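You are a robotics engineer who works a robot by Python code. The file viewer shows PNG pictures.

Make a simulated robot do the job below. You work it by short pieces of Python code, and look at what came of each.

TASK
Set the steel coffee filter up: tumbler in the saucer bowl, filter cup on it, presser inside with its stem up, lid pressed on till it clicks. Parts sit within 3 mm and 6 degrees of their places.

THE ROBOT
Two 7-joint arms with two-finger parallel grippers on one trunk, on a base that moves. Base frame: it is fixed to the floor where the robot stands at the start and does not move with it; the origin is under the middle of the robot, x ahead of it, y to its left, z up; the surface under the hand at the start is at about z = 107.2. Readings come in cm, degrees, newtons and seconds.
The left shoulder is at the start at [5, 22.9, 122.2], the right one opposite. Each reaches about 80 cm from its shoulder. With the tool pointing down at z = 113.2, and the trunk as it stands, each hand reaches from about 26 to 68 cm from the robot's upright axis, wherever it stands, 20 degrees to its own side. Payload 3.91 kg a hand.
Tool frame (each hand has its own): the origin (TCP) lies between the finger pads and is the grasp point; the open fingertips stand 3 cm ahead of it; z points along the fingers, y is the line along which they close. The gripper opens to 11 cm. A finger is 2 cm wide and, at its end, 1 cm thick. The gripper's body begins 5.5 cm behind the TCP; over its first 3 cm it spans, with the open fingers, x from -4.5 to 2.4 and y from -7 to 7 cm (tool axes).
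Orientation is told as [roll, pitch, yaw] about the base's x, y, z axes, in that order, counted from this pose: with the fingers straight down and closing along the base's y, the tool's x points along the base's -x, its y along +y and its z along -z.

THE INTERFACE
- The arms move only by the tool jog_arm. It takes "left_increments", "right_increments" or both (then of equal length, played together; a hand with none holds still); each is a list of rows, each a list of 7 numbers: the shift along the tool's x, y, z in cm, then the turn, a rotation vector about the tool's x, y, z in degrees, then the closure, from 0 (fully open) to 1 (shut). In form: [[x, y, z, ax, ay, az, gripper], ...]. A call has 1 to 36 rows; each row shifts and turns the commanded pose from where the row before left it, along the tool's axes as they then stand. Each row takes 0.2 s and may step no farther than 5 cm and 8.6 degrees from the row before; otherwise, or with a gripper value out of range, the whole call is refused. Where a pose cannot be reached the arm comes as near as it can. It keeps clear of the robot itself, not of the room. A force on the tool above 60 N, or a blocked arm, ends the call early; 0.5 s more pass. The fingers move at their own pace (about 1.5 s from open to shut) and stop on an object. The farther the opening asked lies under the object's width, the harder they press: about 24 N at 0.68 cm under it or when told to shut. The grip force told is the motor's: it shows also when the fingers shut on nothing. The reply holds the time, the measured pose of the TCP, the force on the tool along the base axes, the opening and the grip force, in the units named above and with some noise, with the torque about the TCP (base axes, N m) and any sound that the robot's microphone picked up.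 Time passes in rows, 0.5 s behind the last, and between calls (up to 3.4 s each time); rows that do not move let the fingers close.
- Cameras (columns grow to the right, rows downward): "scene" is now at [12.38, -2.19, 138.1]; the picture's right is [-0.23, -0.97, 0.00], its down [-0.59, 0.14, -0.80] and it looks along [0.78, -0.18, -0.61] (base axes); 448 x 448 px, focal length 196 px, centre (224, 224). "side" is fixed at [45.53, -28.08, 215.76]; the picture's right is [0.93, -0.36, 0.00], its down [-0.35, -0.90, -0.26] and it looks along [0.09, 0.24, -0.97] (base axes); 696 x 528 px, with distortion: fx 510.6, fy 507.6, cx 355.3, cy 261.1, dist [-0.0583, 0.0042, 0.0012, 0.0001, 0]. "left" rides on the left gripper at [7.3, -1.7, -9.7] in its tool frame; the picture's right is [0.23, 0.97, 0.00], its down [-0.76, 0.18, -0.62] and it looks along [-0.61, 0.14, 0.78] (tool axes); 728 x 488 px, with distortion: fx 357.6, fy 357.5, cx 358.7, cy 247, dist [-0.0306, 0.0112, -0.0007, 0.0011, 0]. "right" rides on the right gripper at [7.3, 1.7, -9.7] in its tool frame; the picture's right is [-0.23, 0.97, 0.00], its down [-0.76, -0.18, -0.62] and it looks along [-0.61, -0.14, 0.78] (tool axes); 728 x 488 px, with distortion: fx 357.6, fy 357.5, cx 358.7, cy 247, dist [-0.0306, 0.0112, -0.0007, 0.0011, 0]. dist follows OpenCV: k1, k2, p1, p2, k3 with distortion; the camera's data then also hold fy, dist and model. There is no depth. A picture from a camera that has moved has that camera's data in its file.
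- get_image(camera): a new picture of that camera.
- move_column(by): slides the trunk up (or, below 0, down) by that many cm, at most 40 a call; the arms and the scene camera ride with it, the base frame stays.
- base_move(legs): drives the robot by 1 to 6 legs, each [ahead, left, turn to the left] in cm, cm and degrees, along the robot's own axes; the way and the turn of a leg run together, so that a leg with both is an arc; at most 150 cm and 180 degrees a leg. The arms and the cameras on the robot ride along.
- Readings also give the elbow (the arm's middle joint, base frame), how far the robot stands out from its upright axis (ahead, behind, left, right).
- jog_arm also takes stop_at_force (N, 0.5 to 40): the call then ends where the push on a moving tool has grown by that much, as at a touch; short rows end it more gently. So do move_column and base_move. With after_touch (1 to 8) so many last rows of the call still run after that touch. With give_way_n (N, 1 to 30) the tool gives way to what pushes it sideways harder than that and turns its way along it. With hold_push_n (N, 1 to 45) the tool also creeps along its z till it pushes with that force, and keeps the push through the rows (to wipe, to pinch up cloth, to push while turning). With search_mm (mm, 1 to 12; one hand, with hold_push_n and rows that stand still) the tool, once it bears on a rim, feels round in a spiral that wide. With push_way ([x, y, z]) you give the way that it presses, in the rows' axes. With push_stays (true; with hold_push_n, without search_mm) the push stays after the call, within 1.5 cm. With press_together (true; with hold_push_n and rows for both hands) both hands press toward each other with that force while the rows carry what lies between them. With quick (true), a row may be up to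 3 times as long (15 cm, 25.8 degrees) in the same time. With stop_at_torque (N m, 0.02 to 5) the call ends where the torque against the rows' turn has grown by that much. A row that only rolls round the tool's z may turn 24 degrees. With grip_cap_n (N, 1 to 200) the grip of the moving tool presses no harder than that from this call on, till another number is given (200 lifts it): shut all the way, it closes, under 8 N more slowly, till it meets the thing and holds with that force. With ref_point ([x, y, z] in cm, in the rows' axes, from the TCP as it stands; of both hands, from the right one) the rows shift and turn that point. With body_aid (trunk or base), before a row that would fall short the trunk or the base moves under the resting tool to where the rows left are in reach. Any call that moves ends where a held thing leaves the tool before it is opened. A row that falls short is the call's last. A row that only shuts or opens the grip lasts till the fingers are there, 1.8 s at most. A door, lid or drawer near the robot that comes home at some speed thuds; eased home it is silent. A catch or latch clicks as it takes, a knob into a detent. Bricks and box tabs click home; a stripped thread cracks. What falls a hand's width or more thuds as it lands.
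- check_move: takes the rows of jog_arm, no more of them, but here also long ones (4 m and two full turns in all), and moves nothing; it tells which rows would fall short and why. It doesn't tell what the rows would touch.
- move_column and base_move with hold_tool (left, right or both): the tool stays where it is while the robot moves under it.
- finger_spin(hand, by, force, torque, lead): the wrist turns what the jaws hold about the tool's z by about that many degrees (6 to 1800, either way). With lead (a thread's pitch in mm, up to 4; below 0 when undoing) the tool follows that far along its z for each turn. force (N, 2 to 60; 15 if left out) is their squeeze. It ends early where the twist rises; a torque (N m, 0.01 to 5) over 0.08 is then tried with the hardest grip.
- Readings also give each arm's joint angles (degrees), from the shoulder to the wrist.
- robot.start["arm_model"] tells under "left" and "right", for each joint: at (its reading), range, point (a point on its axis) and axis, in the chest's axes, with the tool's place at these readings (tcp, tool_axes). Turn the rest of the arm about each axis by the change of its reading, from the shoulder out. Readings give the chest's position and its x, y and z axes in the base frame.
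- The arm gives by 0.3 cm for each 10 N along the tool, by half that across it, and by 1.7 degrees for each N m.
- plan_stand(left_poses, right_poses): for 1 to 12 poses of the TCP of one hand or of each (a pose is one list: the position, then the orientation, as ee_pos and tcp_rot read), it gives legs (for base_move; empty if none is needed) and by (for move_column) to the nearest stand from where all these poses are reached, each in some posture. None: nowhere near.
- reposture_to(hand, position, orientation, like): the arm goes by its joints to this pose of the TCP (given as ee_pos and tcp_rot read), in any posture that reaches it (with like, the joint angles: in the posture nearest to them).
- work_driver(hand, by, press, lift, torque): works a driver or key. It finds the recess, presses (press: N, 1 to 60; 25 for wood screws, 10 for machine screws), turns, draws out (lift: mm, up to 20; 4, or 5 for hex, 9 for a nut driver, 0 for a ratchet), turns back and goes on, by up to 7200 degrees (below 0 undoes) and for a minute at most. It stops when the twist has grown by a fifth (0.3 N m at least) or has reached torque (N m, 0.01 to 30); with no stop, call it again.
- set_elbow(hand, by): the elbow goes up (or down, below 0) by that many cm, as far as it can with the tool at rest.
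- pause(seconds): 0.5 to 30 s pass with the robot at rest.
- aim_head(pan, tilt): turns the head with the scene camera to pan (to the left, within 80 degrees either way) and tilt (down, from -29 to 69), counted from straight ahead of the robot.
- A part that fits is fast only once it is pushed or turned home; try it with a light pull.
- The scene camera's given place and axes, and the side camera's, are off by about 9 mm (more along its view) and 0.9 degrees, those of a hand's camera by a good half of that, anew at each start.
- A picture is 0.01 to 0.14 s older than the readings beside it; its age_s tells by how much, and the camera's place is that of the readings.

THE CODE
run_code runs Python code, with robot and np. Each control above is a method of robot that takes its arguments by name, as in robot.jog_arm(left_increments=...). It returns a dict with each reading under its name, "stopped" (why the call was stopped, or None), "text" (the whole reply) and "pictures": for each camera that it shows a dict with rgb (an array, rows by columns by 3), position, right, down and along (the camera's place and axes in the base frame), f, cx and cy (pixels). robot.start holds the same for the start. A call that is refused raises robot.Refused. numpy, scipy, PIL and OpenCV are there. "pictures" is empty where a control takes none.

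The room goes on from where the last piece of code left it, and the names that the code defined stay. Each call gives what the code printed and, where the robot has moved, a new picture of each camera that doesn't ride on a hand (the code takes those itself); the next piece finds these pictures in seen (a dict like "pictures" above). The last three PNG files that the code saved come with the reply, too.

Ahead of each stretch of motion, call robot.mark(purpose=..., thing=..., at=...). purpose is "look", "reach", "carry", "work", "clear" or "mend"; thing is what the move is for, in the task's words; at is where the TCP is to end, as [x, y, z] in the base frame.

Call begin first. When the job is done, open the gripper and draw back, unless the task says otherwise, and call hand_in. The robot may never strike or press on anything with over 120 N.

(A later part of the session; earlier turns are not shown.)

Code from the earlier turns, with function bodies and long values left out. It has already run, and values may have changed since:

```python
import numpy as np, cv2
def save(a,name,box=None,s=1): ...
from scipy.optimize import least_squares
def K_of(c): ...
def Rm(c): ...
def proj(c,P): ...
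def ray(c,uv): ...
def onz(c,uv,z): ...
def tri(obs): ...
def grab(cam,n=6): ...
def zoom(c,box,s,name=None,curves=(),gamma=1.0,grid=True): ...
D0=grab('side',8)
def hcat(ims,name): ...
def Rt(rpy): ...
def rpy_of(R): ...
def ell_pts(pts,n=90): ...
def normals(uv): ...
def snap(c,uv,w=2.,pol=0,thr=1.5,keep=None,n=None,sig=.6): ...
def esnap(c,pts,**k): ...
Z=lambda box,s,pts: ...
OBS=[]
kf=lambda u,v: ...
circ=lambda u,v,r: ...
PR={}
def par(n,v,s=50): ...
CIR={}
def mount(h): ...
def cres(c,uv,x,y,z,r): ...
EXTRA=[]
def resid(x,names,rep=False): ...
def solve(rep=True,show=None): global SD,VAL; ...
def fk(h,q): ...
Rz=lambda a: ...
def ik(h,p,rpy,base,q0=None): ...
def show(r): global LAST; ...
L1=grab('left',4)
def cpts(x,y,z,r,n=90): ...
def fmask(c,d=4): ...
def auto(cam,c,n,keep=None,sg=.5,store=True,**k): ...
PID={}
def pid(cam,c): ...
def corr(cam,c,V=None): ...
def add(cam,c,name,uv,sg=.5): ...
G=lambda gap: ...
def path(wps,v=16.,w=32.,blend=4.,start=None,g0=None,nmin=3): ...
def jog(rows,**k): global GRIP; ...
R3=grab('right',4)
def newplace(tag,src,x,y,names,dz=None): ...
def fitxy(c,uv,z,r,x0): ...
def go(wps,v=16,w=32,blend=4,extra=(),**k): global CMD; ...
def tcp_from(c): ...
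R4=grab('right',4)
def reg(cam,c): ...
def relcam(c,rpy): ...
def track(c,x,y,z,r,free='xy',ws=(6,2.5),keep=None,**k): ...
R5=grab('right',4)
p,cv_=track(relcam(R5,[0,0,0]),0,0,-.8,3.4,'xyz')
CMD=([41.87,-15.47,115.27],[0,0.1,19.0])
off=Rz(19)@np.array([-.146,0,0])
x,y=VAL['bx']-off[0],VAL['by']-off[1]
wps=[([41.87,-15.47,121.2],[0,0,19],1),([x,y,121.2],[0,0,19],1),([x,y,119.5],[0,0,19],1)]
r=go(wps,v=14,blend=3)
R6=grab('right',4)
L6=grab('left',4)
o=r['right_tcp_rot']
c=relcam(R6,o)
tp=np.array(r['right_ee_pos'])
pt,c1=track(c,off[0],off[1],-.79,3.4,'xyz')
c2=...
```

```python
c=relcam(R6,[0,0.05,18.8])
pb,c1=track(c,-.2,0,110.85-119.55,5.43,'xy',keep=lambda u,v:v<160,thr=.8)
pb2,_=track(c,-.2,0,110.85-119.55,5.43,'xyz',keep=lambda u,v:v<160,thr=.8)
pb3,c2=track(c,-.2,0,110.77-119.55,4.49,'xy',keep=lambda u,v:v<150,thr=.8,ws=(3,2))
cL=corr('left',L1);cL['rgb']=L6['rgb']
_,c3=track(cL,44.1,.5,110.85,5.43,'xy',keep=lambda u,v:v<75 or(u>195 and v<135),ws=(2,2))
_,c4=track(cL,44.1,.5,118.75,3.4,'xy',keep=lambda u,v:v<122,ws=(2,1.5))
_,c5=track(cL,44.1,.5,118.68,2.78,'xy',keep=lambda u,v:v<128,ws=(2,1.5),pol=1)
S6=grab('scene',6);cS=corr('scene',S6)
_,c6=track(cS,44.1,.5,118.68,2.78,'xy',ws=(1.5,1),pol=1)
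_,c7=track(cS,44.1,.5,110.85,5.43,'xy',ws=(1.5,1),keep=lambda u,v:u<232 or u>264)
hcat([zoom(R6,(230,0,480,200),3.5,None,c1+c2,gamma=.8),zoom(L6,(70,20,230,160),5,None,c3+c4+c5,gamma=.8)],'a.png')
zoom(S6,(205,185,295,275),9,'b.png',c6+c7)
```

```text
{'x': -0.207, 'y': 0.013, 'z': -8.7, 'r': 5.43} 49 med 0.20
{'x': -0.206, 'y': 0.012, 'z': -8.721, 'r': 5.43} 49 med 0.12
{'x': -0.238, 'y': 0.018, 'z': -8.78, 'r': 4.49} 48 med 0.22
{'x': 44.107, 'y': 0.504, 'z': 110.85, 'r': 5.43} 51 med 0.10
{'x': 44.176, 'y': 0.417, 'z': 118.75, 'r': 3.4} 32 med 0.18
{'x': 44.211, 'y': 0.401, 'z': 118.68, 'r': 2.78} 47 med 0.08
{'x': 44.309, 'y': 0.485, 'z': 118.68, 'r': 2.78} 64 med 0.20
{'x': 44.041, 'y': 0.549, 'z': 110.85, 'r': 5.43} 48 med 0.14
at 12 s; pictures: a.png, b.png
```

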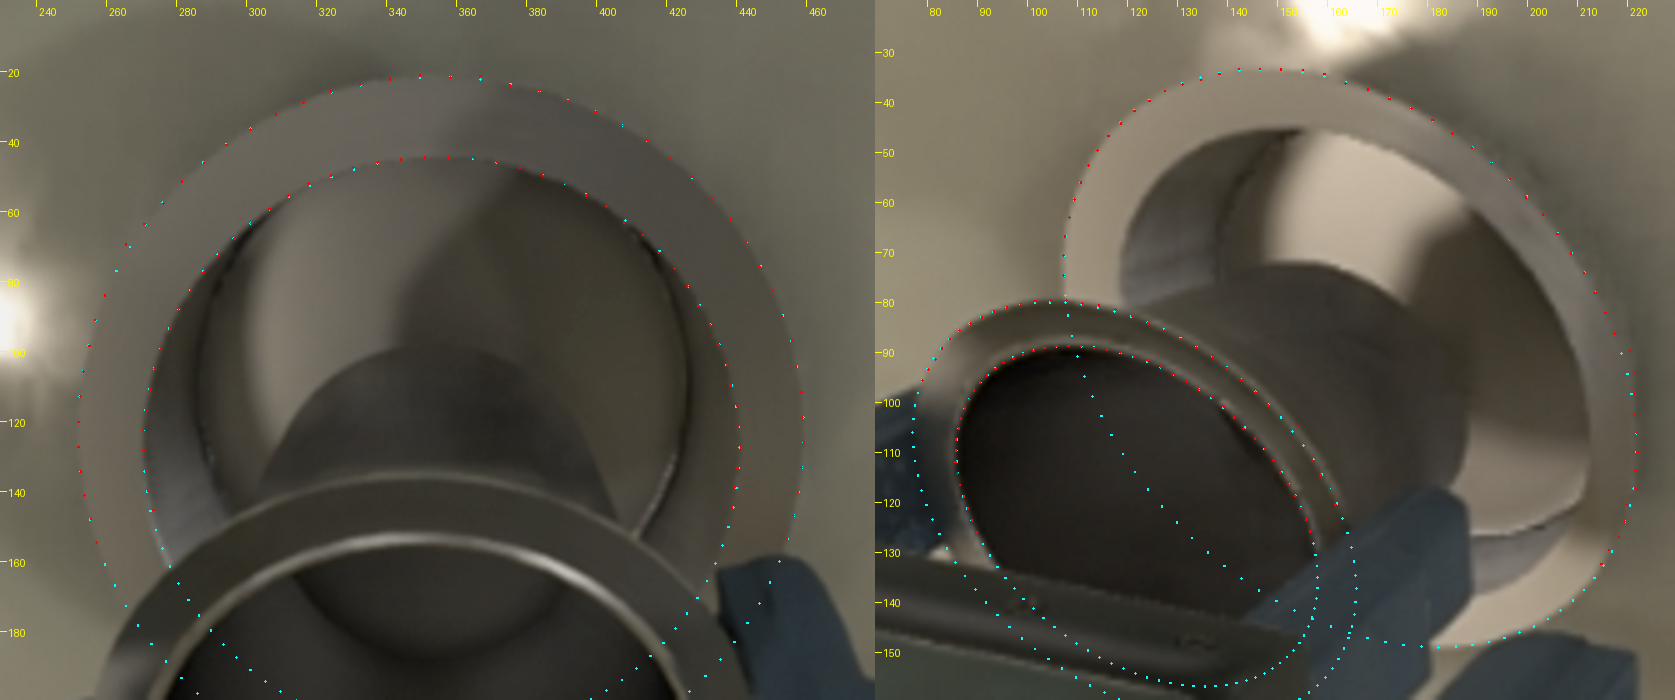

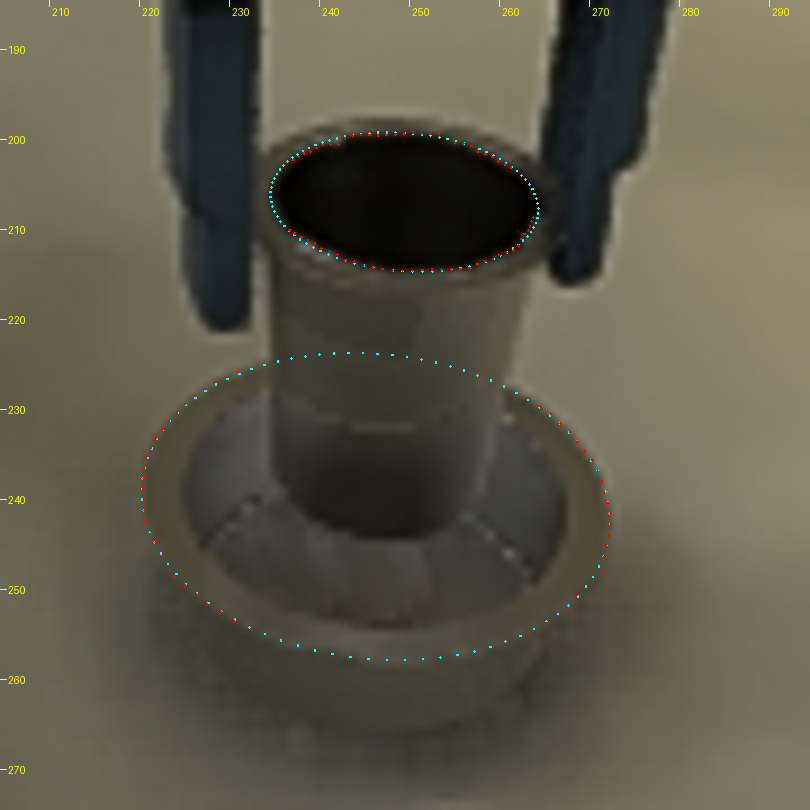

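```python
x,y=CMD[0][0]-.08,CMD[0][1]+.07
robot.mark(purpose='carry',thing='tumbler',at=[x,y,115.4])
r=go([([x,y,118],[0,0,19],1),([x,y,115.8],[0,0,19],1)],v=4,extra=[[0,0,.12,0,0,0,1]]*6,stop_at_force=2.5)
R7=grab('right',4);print(tcp_from(R7))
c=relcam(R7,r['right_tcp_rot'])
pt,c1=track(c,off[0],off[1],-.79,3.4,'xyz')
pb,c2=track(c,-.15,0,110.85-r['right_ee_pos'][2],5.43,'xyz',keep=lambda u,v:v<190,thr=.8)
zoom(R7,(150,0,550,320),3.5,'a.png',c1+c2+[(proj(c,cpts(pt['x'],pt['y'],pt['z']-7.3,2.42)),'lime')],gamma=.8)
```

```text
{'stopped': "stopped in row 11 (right hand): the force on the tool changed by as much as was asked; the commanded pose now lies on the row's line, as far along as the tool got", 'time': 14.5, 'right_ee_pos': [44.18, 0.45, 115.56], 'right_tcp_rot': [0.0, 0.1, 18.8], 'right_force': [0.1, 0.4, -0.4], 'right_moment': [0.01, -0.03, 0.0], 'right_finger_gap': 6.68, 'right_grasp_force': 13.1, 'right_joint angles': [-47.5, 146.4, 59.9, 105.9, 122.7, -78.6, 59.9], 'right_elbow': [36.82, -27.88, 139.71], 'robot x, y, heading': [-0.01, -0.03, 19.1], 'chest position': [0.03, 0.02, 122.24]}
  > right joints allow a turn about the tool's z of: [110.0, -240.0]
  > stopped in row 11 (right hand): the force on the tool changed by as much as was asked; the commanded pose now lies on the row's line, as far along as the tool got
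(array([ 44.31,   0.48, 115.78]), array([1.000e-02, 0.000e+00, 1.877e+01]))
{'x': -0.202, 'y': -0.057, 'z': -0.723, 'r': 3.4} 65 med 0.29
{'x': -0.155, 'y': -0.019, 'z': -4.828, 'r': 5.43} 46 med 0.19
at 15 s; pictures: scene, side, a.png
```

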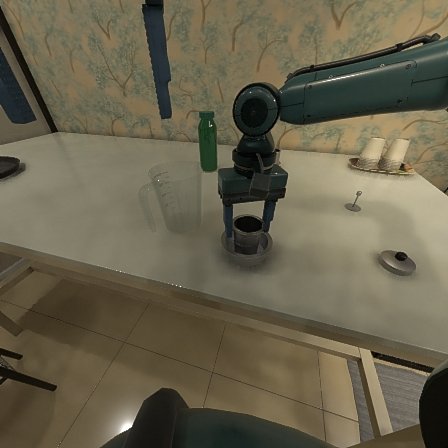

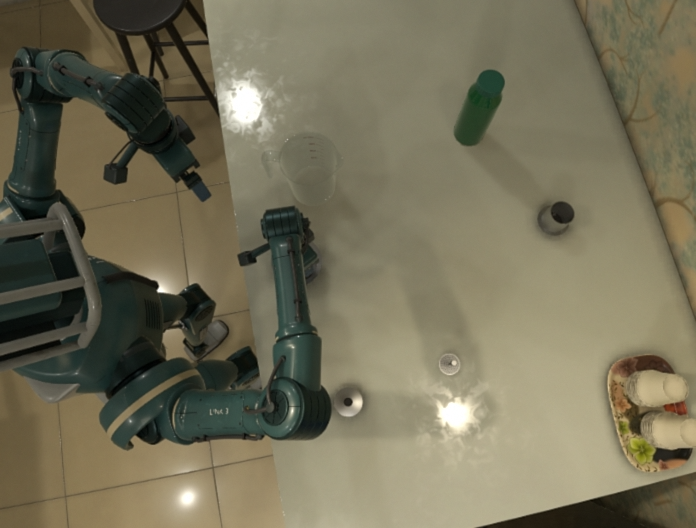

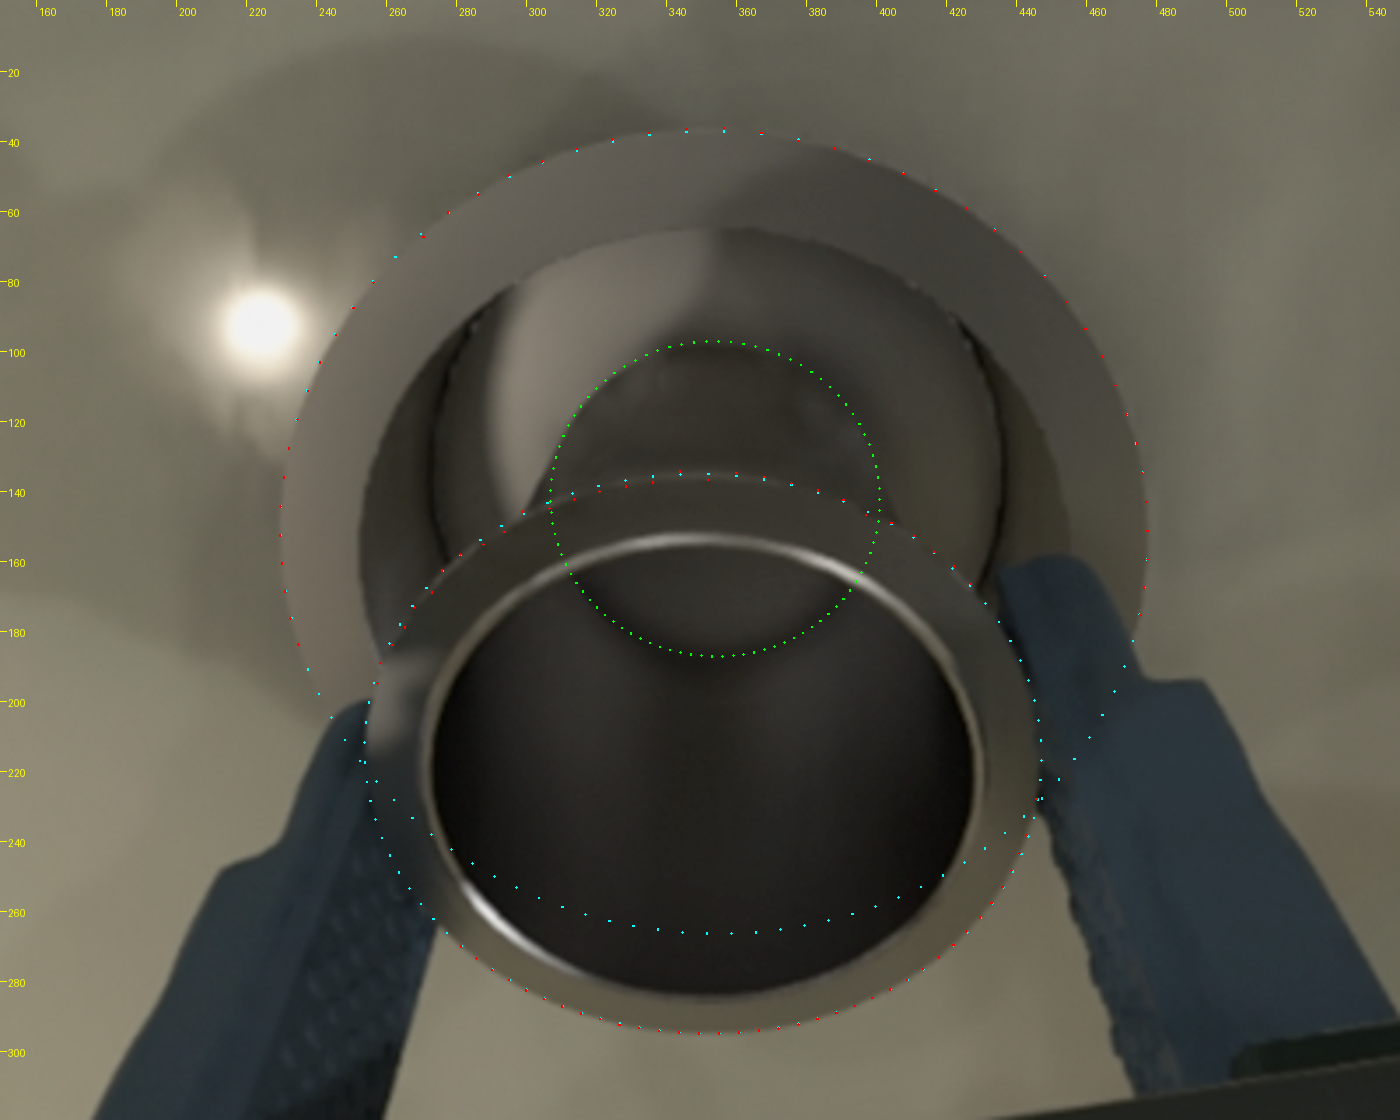

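```python
robot.mark(purpose='clear',thing='tumbler',at=[44.2,.5,120.7])
r=jog([[0,0,0,0,0,0,G(9.0)]])
r=show(robot.move_column(by=5))
R8=grab('right',4);print(tcp_from(R8))
c=relcam(R8,r['right_tcp_rot'])
pt,c1=track(c,off[0],off[1],-5.85,3.4,'xyz',thr=.8)
pb,c2=track(c,-.15,0,110.85-r['right_ee_pos'][2],5.43,'xyz',keep=lambda u,v:v<170,thr=.8)
zoom(R8,(150,0,550,320),3.5,'a.png',c1+c2+[(proj(c,cpts(pt['x'],pt['y'],pt['z']-7.3,2.42)),'lime')],gamma=.8)
CMD=(list((np.array(r['right_ee_pos'])+tcp_from(R8)[0])/2),r['right_tcp_rot'])
wps=[([46,0,125],[0,0,17],G(9)),([60,-5,126],[0,-20,8],G(9.5)),([77,-9,123],[0,-45,-3],G(10))]
print(robot.check_move(right_increments=path(wps,start=CMD))['text'])
```

```text
{'stopped': None, 'time': 15.3, 'right_ee_pos': [44.18, 0.45, 115.55], 'right_tcp_rot': [0.0, 0.1, 18.8], 'right_force': [0.8, 0.0, 1.2], 'right_moment': [-0.01, -0.02, 0.01], 'right_finger_gap': 8.97, 'right_grasp_force': 0.1, 'right_joint angles': [-47.5, 146.4, 59.9, 105.9, 122.7, -78.6, 59.9], 'right_elbow': [36.82, -27.88, 139.71], 'robot x, y, heading': [-0.01, -0.03, 19.1], 'chest position': [0.03, 0.02, 122.24]}
  > left_mean force: [-0.39, 0.05, -0.01]
  > right_mean force: [0.2, -0.13, -0.24]
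  > right joints allow a turn about the tool's z of: [110.0, -240.0]
{'stopped': None, 'time': 16.6, 'right_ee_pos': [44.1, 0.6, 120.73], 'right_tcp_rot': [0.0, 0.1, 18.8], 'right_force': [1.7, 0.1, -0.3], 'right_moment': [0.02, 0.03, 0.02], 'right_finger_gap': 8.97, 'right_grasp_force': 0.1, 'right_joint angles': [-47.4, 146.4, 59.6, 106.0, 122.7, -78.3, 59.9], 'right_elbow': [37.08, -28.1, 144.68], 'robot x, y, heading': [-0.01, -0.03, 19.1], 'chest position': [0.06, 0.05, 127.27]}
(array([ 44.19,   0.57, 120.64]), array([-0.03,  0.12, 18.76]))
{'x': -0.108, 'y': -0.06, 'z': -5.664, 'r': 3.4} 86 med 0.14
{'x': -0.109, 'y': -0.018, 'z': -9.758, 'r': 5.43} 51 med 0.16
every row is in reach
at 17 s; pictures: scene, side, a.png
```

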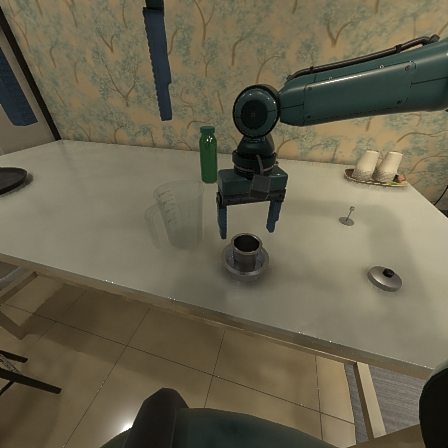

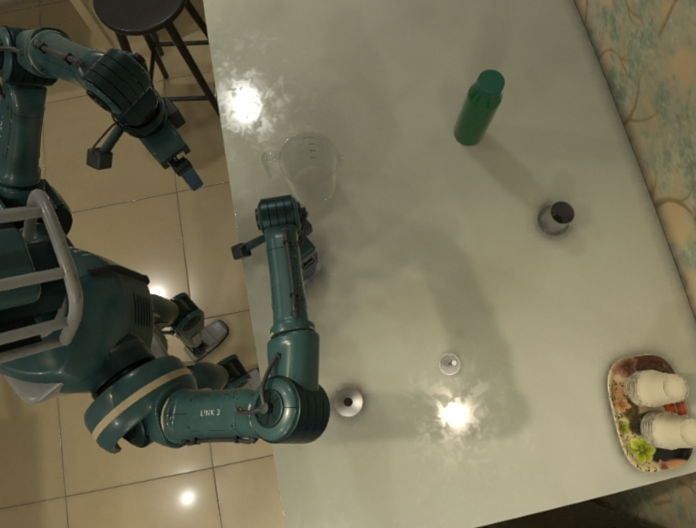

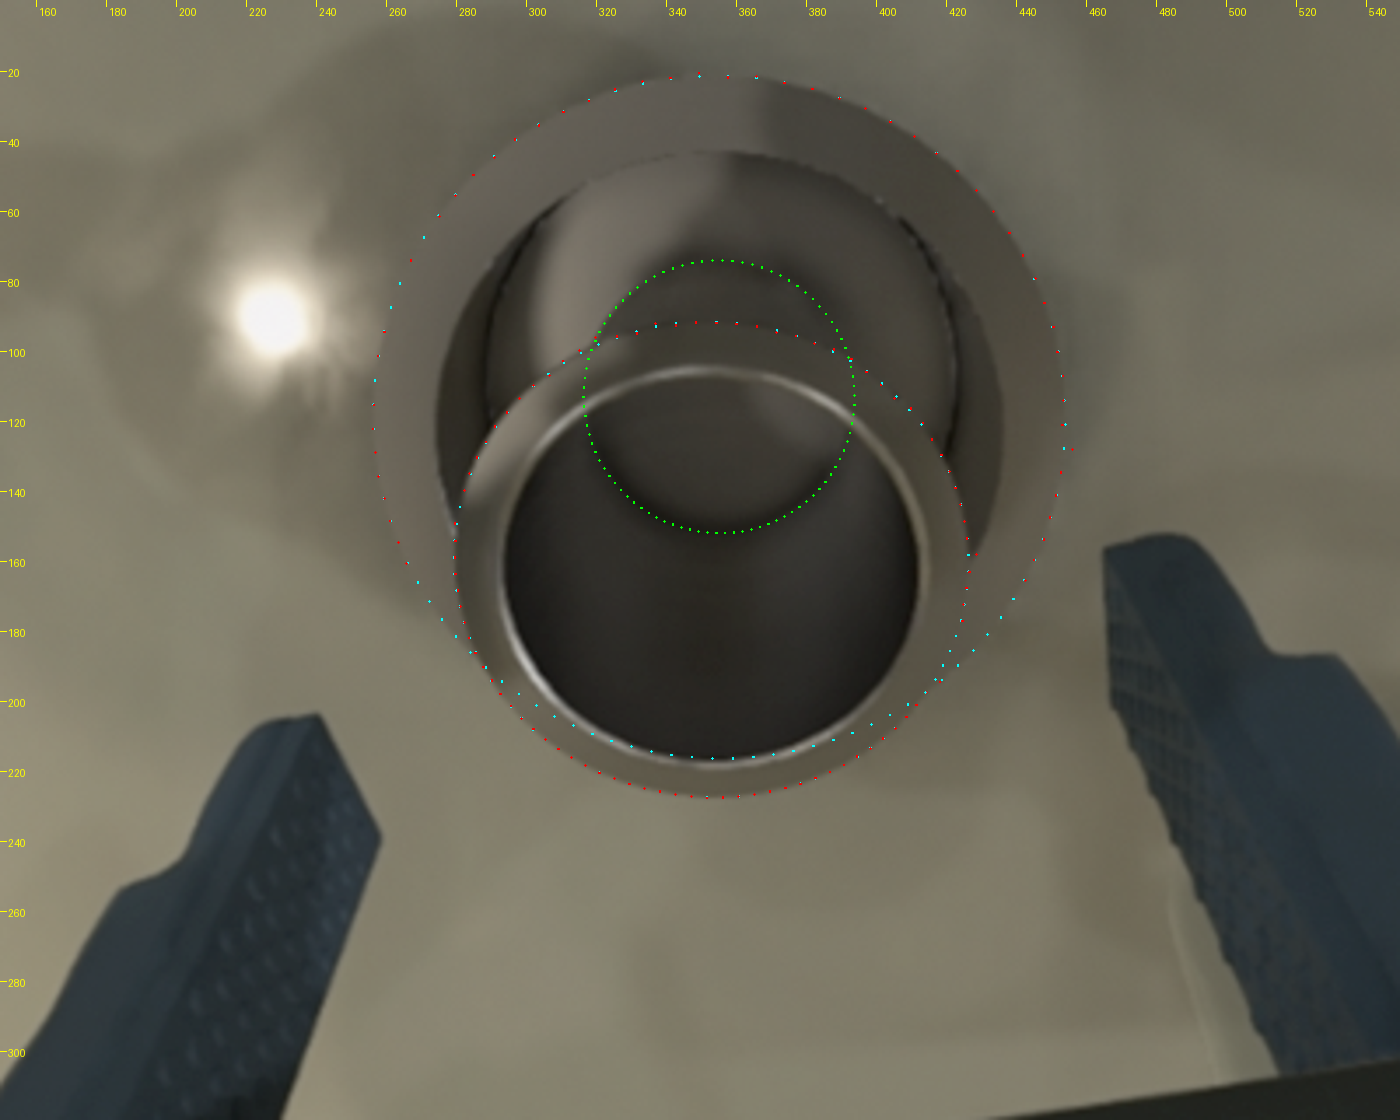

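```python
newplace('t3','t',44.11,.47,['out','in','bot'],dz=(.35,5))
add('right',R8,'t3_out',c1[1][0]);add('right',R8,'b_out',c2[1][0])
robot.mark(purpose='reach',thing='filter cup',at=[100.9,-10.1,111.7])
wps=[([58,-4,122],[0,-17,10],G(9.5)),([78,-9,121],[0,-45,-3],G(10))]
rows=path(wps,start=CMD,v=18);t=robot.check_move(right_increments=rows)['text'];print(t)
assert 'every row' in t
r=go(wps,v=18,blend=8)
R9=grab('right',4);D9=grab('side',6);print(tcp_from(R9))
c=corr('right',R9)
zoom(R9,(0,0,728,488),2,'a.png',[(proj(c,cpts(*CIR[n](VAL,R9))),'red') for n in('c_in','c_fl','c_bot')],gamma=.8)
```

```text
every row is in reach
{'stopped': None, 'time': 19.4, 'right_ee_pos': [77.88, -8.9, 121.17], 'right_tcp_rot': [0.2, -45.2, -2.9], 'right_force': [-0.1, -0.6, 0.1], 'right_moment': [0.02, 0.01, 0.01], 'right_finger_gap': 9.88, 'right_grasp_force': 0.1, 'right_joint angles': [-65.2, 146.5, 56.0, 63.7, 79.4, -53.5, 59.3], 'right_elbow': [40.85, -26.81, 137.52], 'robot x, y, heading': [-0.01, -0.03, 19.1], 'chest position': [-0.05, 0.1, 127.25]}
  > right joints allow a turn about the tool's z of: [110.0, -230.0]
(array([ 77.91,  -8.92, 121.26]), array([  0.06, -45.17,  -2.74]))
at 19 s; pictures: scene, side, a.png
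```

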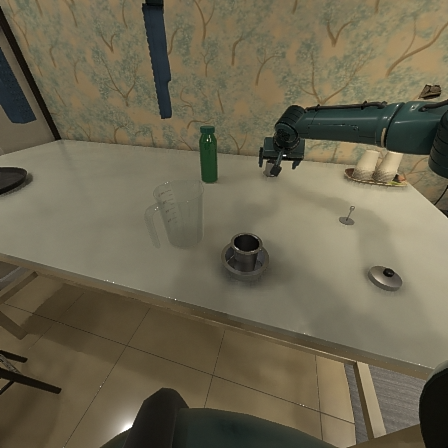

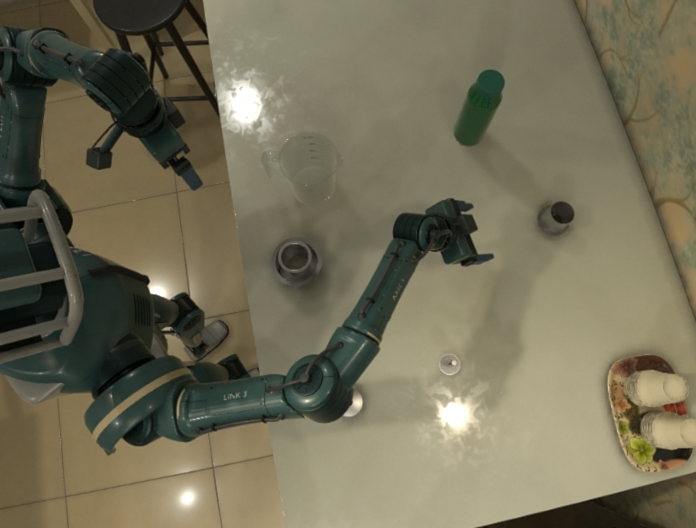

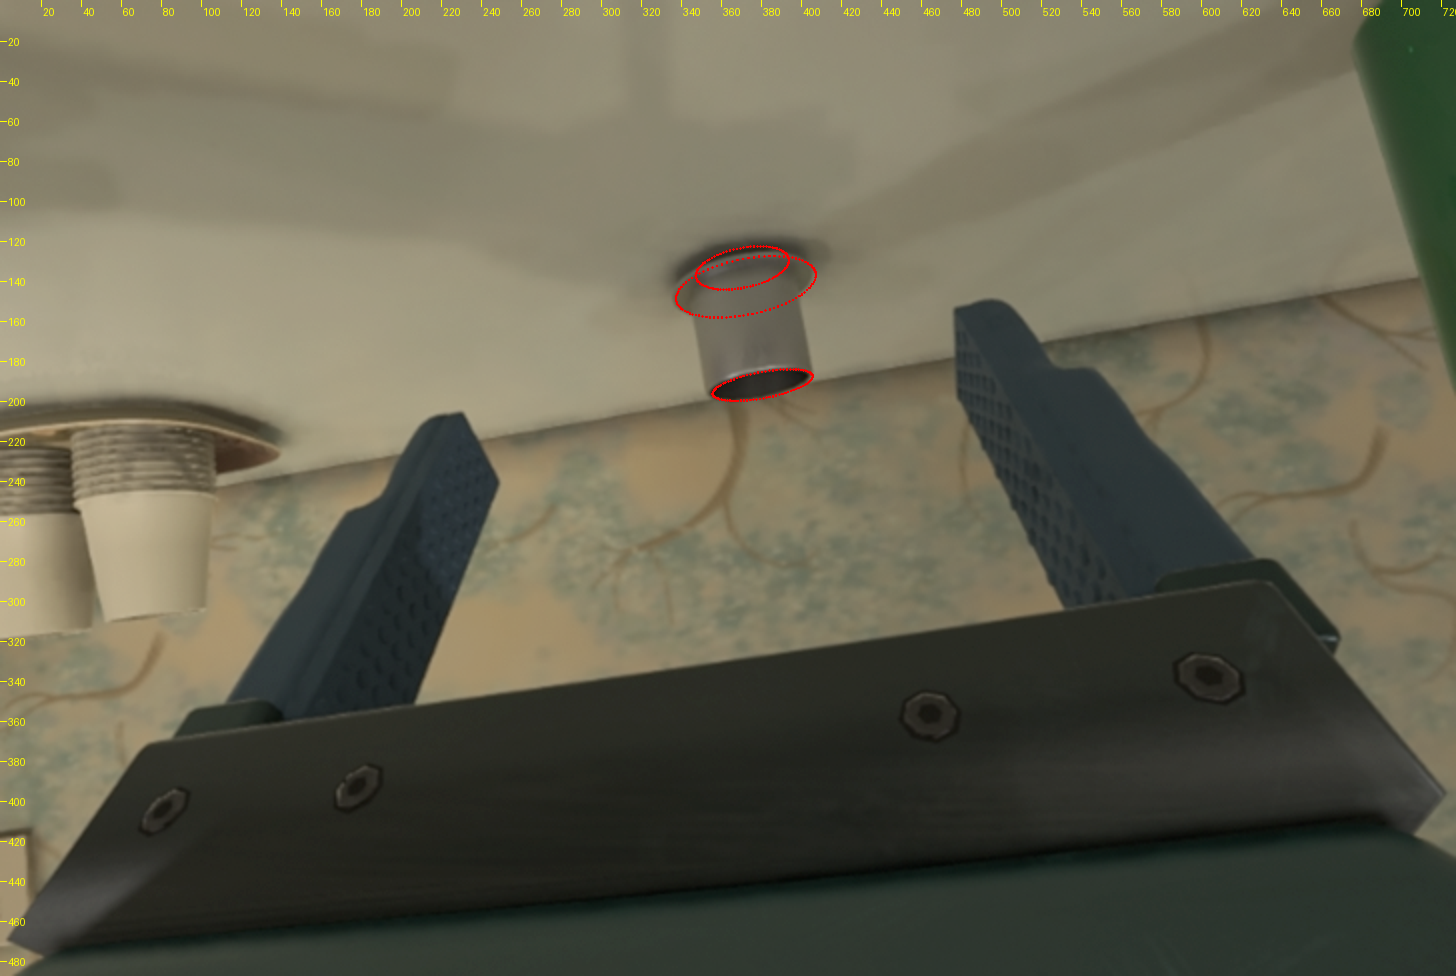

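```python
print(robot.plan_stand(right_poses=[[100.9,-10.1,111.7,0,-45,-3]])['text'])
robot.mark(purpose='reach',thing='filter cup',at=[100.9,-10.1,111.7])
r=show(robot.base_move(legs=[[5.9,-4.9,41]],hold_tool='right'))
print(r['left_ee_pos'],r['stands out'])
R10=grab('right',6);print(tcp_from(R10))
c=corr('right',R10)
hcat([zoom(R10,(325,105,425,215),7,None,[(proj(c,cpts(*CIR[n](VAL,R10))),'red') for n in('c_in','c_fl','c_bot')],gamma=.8),zoom(R10,(325,105,425,215),7,gamma=.8)],'a.png')
```

```text
legs: [[15.0, 0.0, 0.0], [0.0, 0.0, 60.0]]
by: -10.0
{'stopped': None, 'time': 25.8, 'right_ee_pos': [77.83, -9.61, 121.06], 'right_tcp_rot': [0.4, -45.2, -3.4], 'right_force': [0.2, 0.2, -0.6], 'right_moment': [-0.01, 0.0, -0.02], 'right_finger_gap': 9.88, 'right_grasp_force': 0.1, 'right_joint angles': [-30.1, 59.9, 70.0, 117.0, 39.6, -102.2, 41.6], 'right_elbow': [50.23, -26.63, 114.83], 'robot x, y, heading': [7.7, -0.17, 59.7], 'chest position': [7.5, -0.11, 127.09]}
[21.35, 32.24, 143.07] [39.4, 29.5, 36.3, 70.6]
(array([ 77.86,  -9.74, 121.32]), array([  0.3 , -45.18,  -3.28]))
at 26 s; pictures: scene, side, a.png
```

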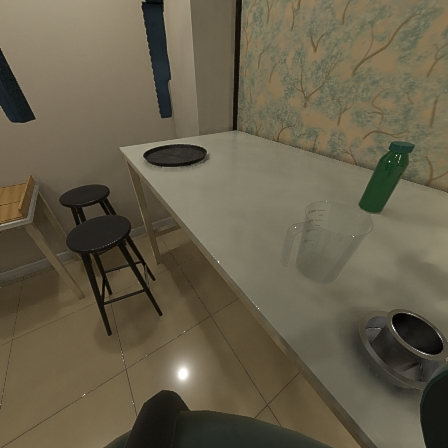

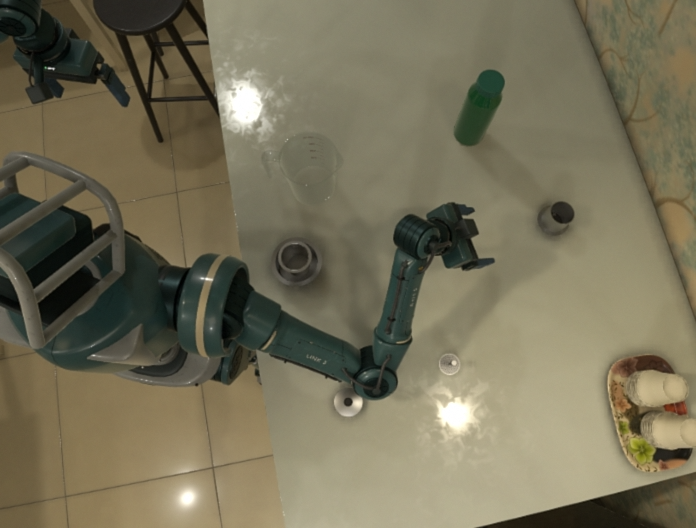

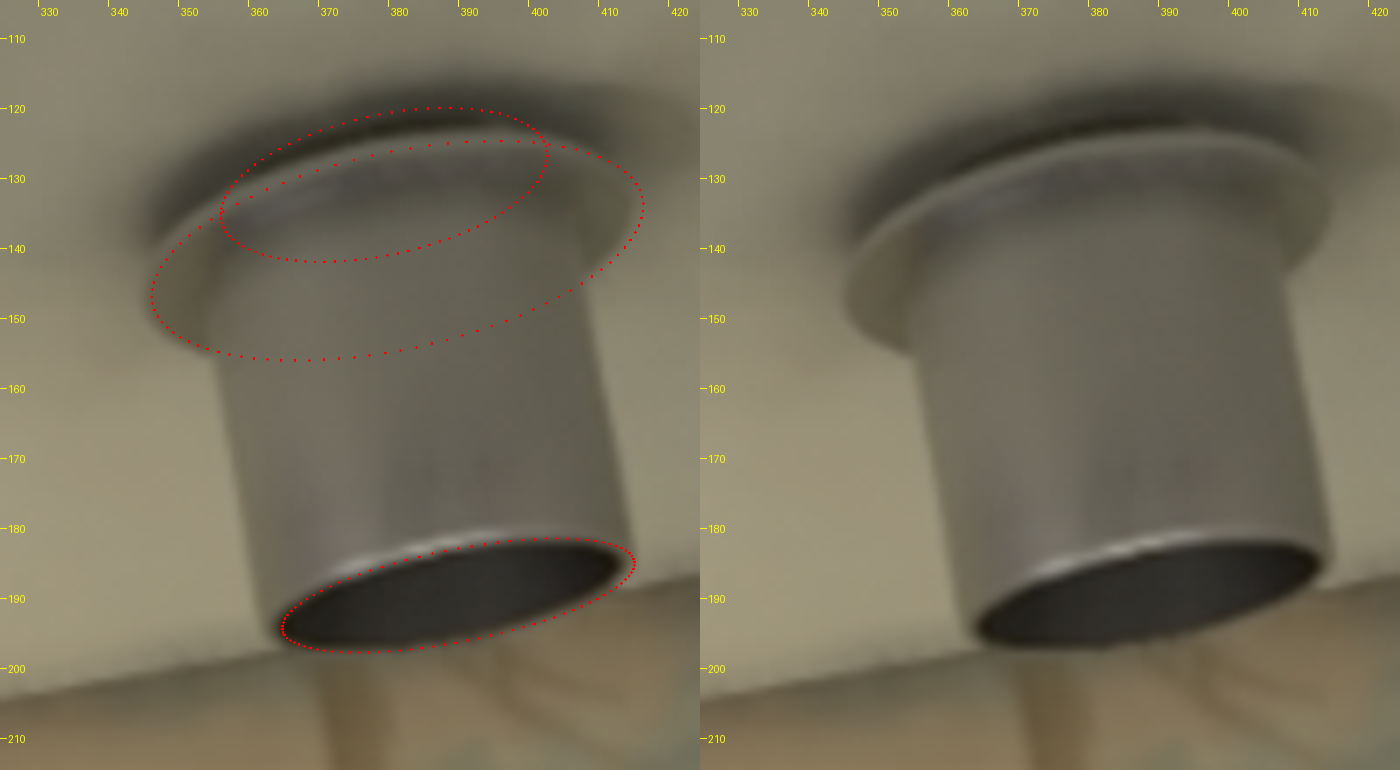

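```python
robot.mark(purpose='reach',thing='filter cup',at=[100.9,-10.1,111.7])
r=show(robot.set_elbow(hand='right',by=15))
R10b=grab('right',2)
CMD=(list((np.array(r['right_ee_pos'])+tcp_from(R10b)[0])/2),r['right_tcp_rot'])
wps=[([95.0,-9.8,116.5],[0,-45,-3],G(10))]
print(robot.check_move(right_increments=path(wps+[([100.9,-10.1,111.7],[0,-45,-3],G(10)),([100.9,-10.1,115],[0,-45,-3],G(10))],start=CMD))['text'])
D10=grab('side',4);cD=corr('side',D10)
for D in (D0,D10):
    track(corr('side',D),44.1,-30.6,108.27,2.91,ws=(1.5,1),pol=-1)
```

```text
{'stopped': None, 'time': 27.1, 'right_ee_pos': [77.7, -9.55, 121.21], 'right_tcp_rot': [0.3, -45.2, -3.3], 'right_force': [-0.7, 0.3, -0.5], 'right_moment': [0.0, -0.03, -0.01], 'right_finger_gap': 9.88, 'right_grasp_force': 0.0, 'right_joint angles': [-64.7, 63.1, 89.7, 116.9, 50.9, -90.1, 53.8], 'right_elbow': [48.72, -31.26, 121.81], 'robot x, y, heading': [7.7, -0.17, 59.7], 'chest position': [7.47, -0.11, 127.11]}
  > right hand out of reach, approached as far as the arm can: row 1
every row is in reach
{'x': 44.109, 'y': -30.629, 'z': 108.27, 'r': 2.91} 72 med 0.10
{'x': 44.068, 'y': -30.569, 'z': 108.27, 'r': 2.91} 43 med 0.26
at 27 s; pictures: scene, side
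```

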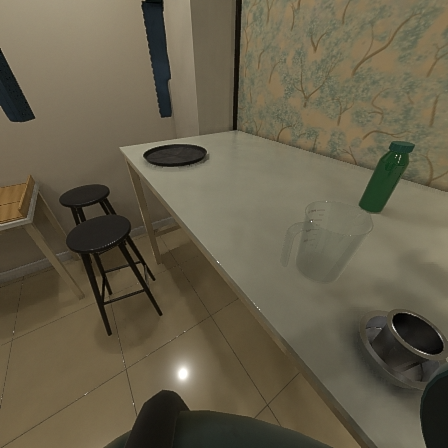

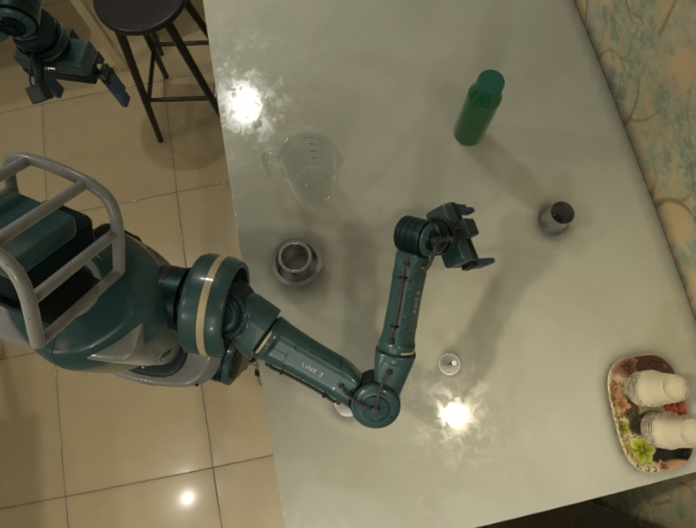

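```python
r=go([([89,-9.6,121],[0,-45,-3],G(10)),([95.5,-9.8,116.3],[0,-45,-3],G(10))],v=14,blend=5)
R11=grab('right',4);print(tcp_from(R11))
c=corr('right',R11)
zoom(R11,(180,60,540,320),4,'a.png',[(proj(c,cpts(*CIR[n](VAL,R11))),'red') for n in('c_in','c_fl','c_bot')],gamma=.8)
```

```text
{'stopped': None, 'time': 29.3, 'right_ee_pos': [95.47, -9.78, 116.35], 'right_tcp_rot': [0.2, -44.8, -3.3], 'right_force': [-0.2, 0.4, -0.1], 'right_moment': [-0.02, 0.02, 0.02], 'right_finger_gap': 9.88, 'right_grasp_force': 0.1, 'right_joint angles': [-44.6, 83.2, 56.9, 69.4, 53.4, -63.5, 40.6], 'right_elbow': [56.14, -23.41, 125.11], 'robot x, y, heading': [7.7, -0.17, 59.7], 'chest position': [7.5, -0.12, 127.25]}
  > right joints allow a turn about the tool's z of: [130.0, -210.0]
(array([ 95.64,  -9.96, 116.23]), array([  0.06, -44.84,  -3.2 ]))
at 29 s; pictures: scene, side, a.png
```

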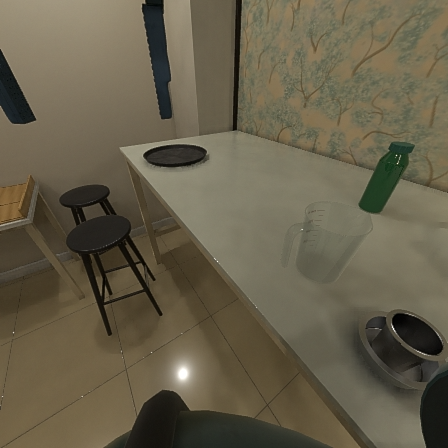

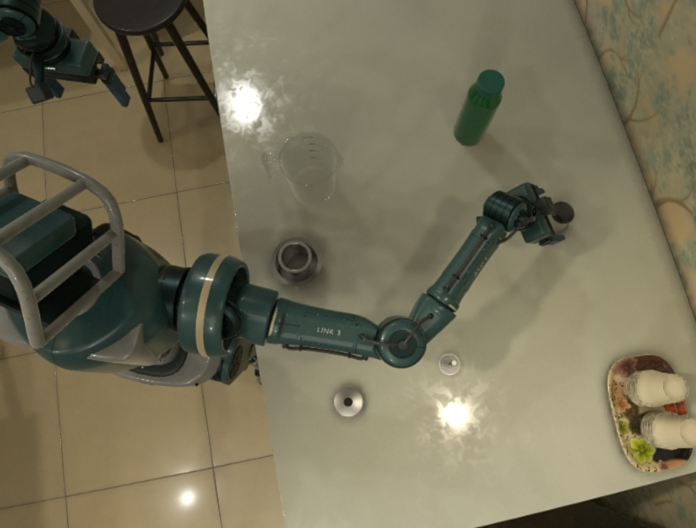

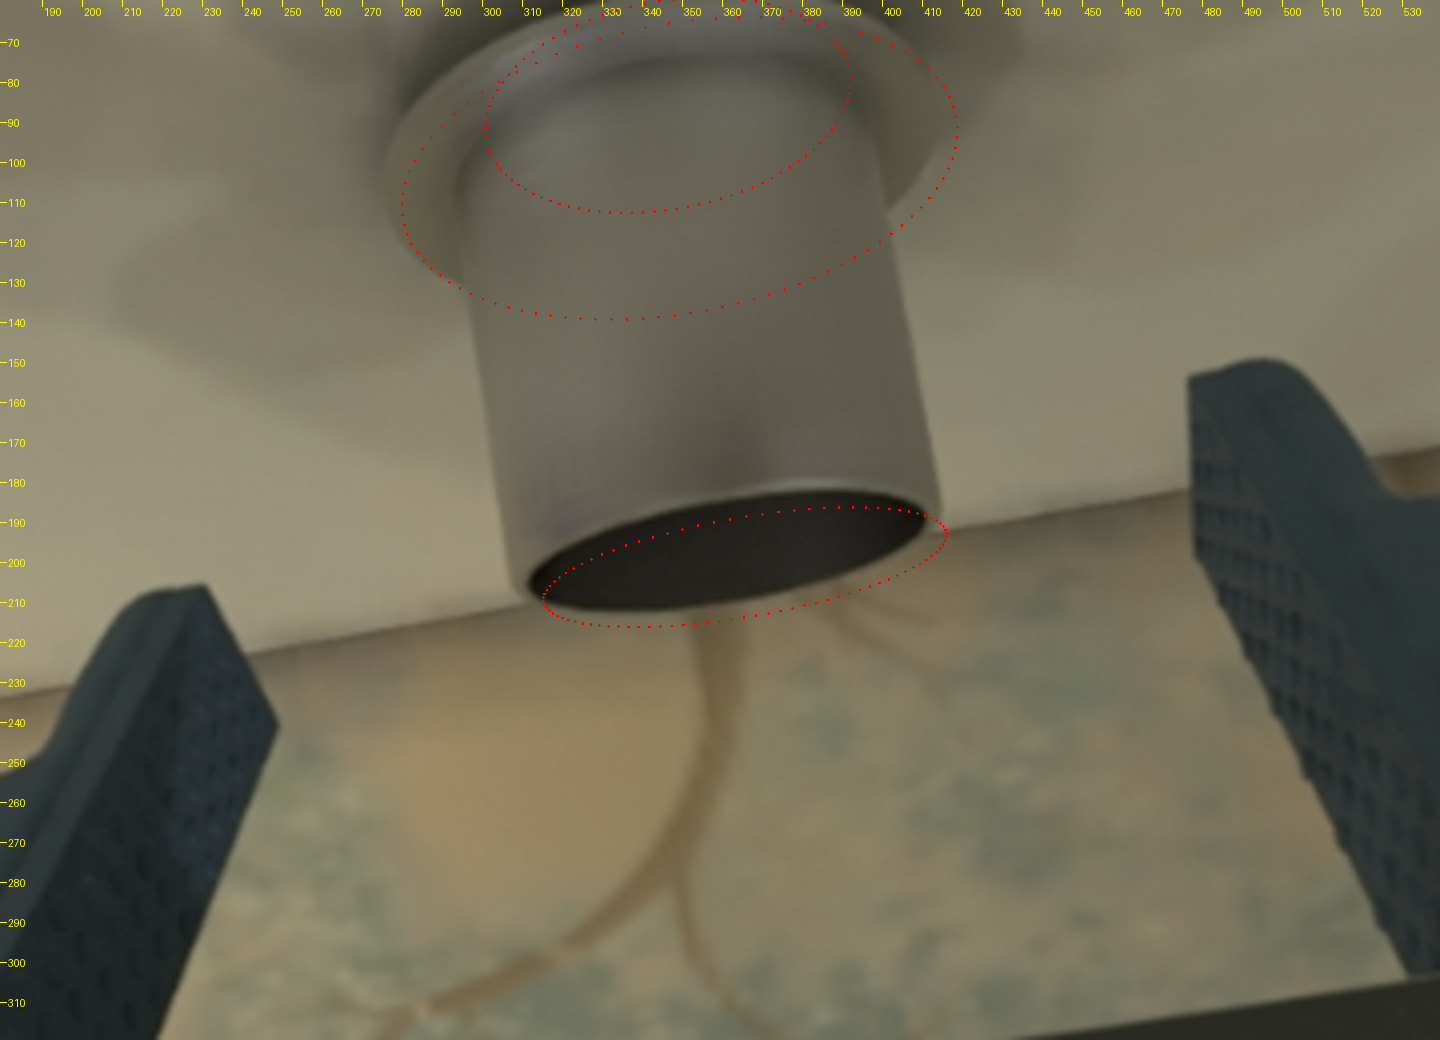

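```python
def sil(c,x,y,r,z0,z1,w=3,n=20,**k):
    p=np.array(c['position']);d=np.array([x,y])-p[:2];D=np.linalg.norm(d);out=[];m=fmask(c,4)
    for s in(-1,1):
        a=np.arctan2(d[1],d[0])+s*(np.pi/2+np.arcsin(r/D))
        uv=proj(c,np.c_[np.full(n,x+r*np.cos(a)),np.full(n,y+r*np.sin(a)),np.linspace(z0,z1,n)])
        t=uv[-1]-uv[0];nn=np.array([t[1],-t[0]])/np.linalg.norm(t)
        out.append(snap(c,uv,w=w,n=np.tile(nn,(n,1)),keep=lambda u,v:not m[int(v),int(u)],**k))
    return np.vstack(out)
def silres(c,uv,x,y,r):
    v=ray(c,uv)[:,:2];v/=np.linalg.norm(v,axis=1)[:,None];d=np.array([x,y])-np.array(c['position'])[:2]
    return (abs(v[:,0]*d[1]-v[:,1]*d[0])-r)/np.linalg.norm(d)*c['f']
par('c_wall_r',2.72,.5)
ims=[]
for Rk,box,s in((R9,(325,105,425,215),5),(R10,(325,105,425,215),5),(R11,(260,40,440,225),4)):
    c=corr('right',Rk)
    p,c1=track(c,VAL['cx'],VAL['cy'],VAL['c_in_z'],2.53,'xyz',pol=1,ws=(6,2) if Rk is R11 else (3,1.5))
    vtop=proj(c,[p['x'],p['y'],p['z']-5.2])[0]
    e=sil(c,p['x'],p['y'],2.72,p['z']-3.6,p['z']-.4)
    def kp(u,v): return v<vtop[1]-(u-vtop[0])*.16 or abs(silres(c,[(u,v)],p['x'],p['y'],0)[0])>abs(silres(c,e[:1],p['x'],p['y'],0)[0])+3
    q,c2=track(c,p['x'],p['y'],p['z']-5.2,3.65,'zr',keep=kp,ws=(2.5,1.5),thr=1)
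    add('right',Rk,'c_in',c1[1][0]);add('right',Rk,'c_fl',c2[1][0],.8)
    EXTRA.append(lambda V,Rk=Rk,e=e:silres(corr('right',Rk,V),e,V['cx'],V['cy'],V['c_wall_r'])/.4*(10/len(e))**.5)
    ims.append(zoom(Rk,box,s,None,c1+c2+[(e,'red')],.8))
hcat(ims,'a.png')
solve(False,show=('right','t','b','c','p'))
print(corr('right',R11)['position']-corr('right',dict(R11,position=R11['position']+.002))['position'])
```

```text
{'x': 101.37, 'y': -10.31, 'z': 113.384, 'r': 2.53} 90 med 0.09
{'x': 101.37, 'y': -10.31, 'z': 108.037, 'r': 3.685} 56 med 0.22
{'x': 101.462, 'y': -10.293, 'z': 113.404, 'r': 2.53} 90 med 0.09
{'x': 101.462, 'y': -10.293, 'z': 108.065, 'r': 3.683} 56 med 0.20
{'x': 101.178, 'y': -10.316, 'z': 113.257, 'r': 2.53} 90 med 0.13
{'x': 101.178, 'y': -10.316, 'z': 107.973, 'r': 3.664} 54 med 0.32
cost 119.50635870830884
right_t0=0.31(0.03), right_r0=0.08(0.11), right_t1=-0.19(0.06), right_r1=0.24(0.10), right_t2=0.02(0.08), right_r2=0.09(0.07), tx=40.67(0.07), ty=-13.27(0.04), bx=44.05(0.07), by=0.53(0.04), px=66.48(0.10), py=-31.00(0.07), cx=101.08(0.15), cy=-10.25(0.06), t_out_z=114.51(0.08), t_out_r=3.40(0.01), t_in_z=114.44(0.08), t_in_r=2.78(0.01), t_bot_z=107.17(0.12), t_bot_r=2.42(0.05), b_out_z=110.87(0.08), b_out_r=5.43(0.01), b_in_z=110.79(0.08), b_in_r=4.48(0.01), b_bot_z=107.31(0.13), b_bot_r=4.33(0.09), b_floor_z=107.40(0.10), b_floor_r=4.23(0.04), p_disc_z=107.42(0.11), p_disc_r=2.30(0.03), p_knob_z=112.34(0.12), p_knob_r=0.50(1.00), c_in_z=113.37(0.08), c_in_r=2.52(0.02), c_fl_z=108.11(0.10), c_fl_r=3.65(0.03), c_bot_z=107.17(0.14), c_bot_r=2.59(0.38), tipz=2.95(0.10), tipw=0.95(0.01), tipy=0.03(0.03), t2x=41.69(0.07), t2y=-15.48(0.04), t3x=44.05(0.08), t3y=0.48(0.04), t3dz=0.46(0.07), c_wall_r=2.74(0.02)
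[0.00586395 0.0434556  0.09446874]
at 29 s; pictures: a.png
```

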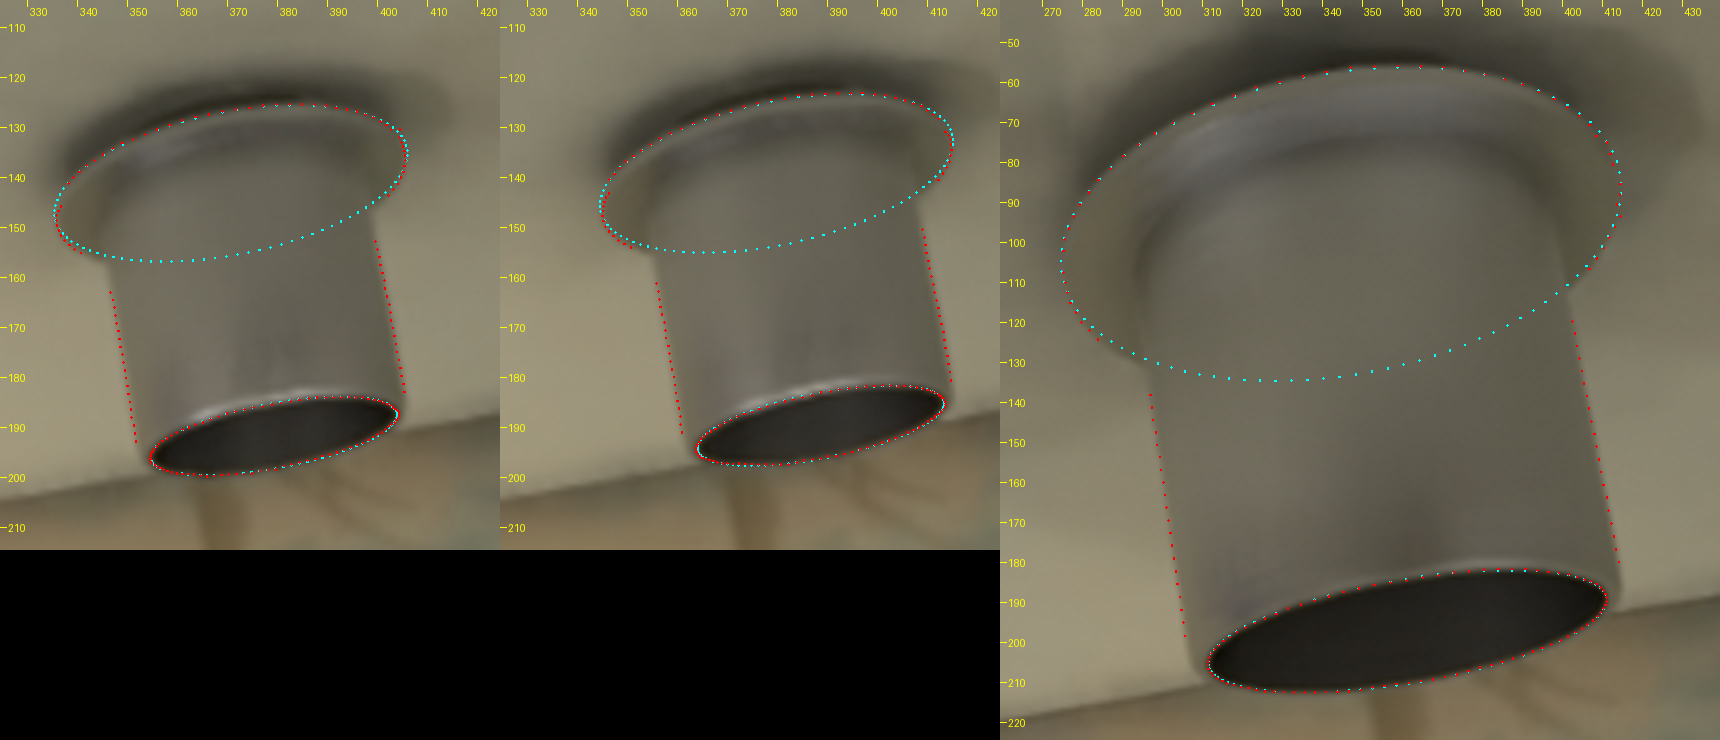

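```python
CMD=([95.58,-9.86,116.31],[0.1,-44.85,-3.2])
tg=[100.7,-10.23,111.8]
robot.mark(purpose='reach',thing='filter cup',at=tg)
r=go([(tg,[0,-45,-3],G(9.0))],v=8)
R12=grab('right',4);print(tcp_from(R12))
c=relcam(R12,r['right_tcp_rot'])
def cupfit(c,x,y,zt,ws=(8,2)):
    for w in ws:
        e=sil(c,x,y,2.74,zt-4.6,zt-.4,w=w,n=30,thr=1)
        s=least_squares(lambda a:silres(c,e,a[0],a[1],2.74),[x,y],loss='cauchy',f_scale=.7);x,y=s.x
    print('cup',s.x.round(3),len(e),np.median(abs(s.fun)).round(2));return x,y,e
x,y,e=cupfit(c,.38,0,1.57)
zoom(R12,(180,30,540,330),3.5,'a.png',[(e,'red'),(proj(c,cpts(x,y,1.57,2.74)),'cyan'),(proj(c,cpts(x,y,1.57-5.27,3.65)),'cyan')],gamma=.8)
```

```text
{'stopped': None, 'time': 31.2, 'right_ee_pos': [100.72, -10.18, 111.78], 'right_tcp_rot': [0.2, -45.0, -2.8], 'right_force': [0.1, 0.3, -0.3], 'right_moment': [-0.02, 0.0, -0.03], 'right_finger_gap': 8.88, 'right_grasp_force': 0.0, 'right_joint angles': [-51.2, 97.4, 35.5, 47.5, 79.0, -41.9, 36.8], 'right_elbow': [58.76, -18.42, 129.17], 'robot x, y, heading': [7.7, -0.17, 59.7], 'chest position': [7.49, -0.13, 127.23]}
  > right joints allow a turn about the tool's z of: [130.0, -210.0]
(array([100.55, -10.19, 111.87]), array([  0.12, -44.99,  -2.69]))
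cup [0.35  0.067] 60 0.09
at 31 s; pictures: scene, side, a.png
```

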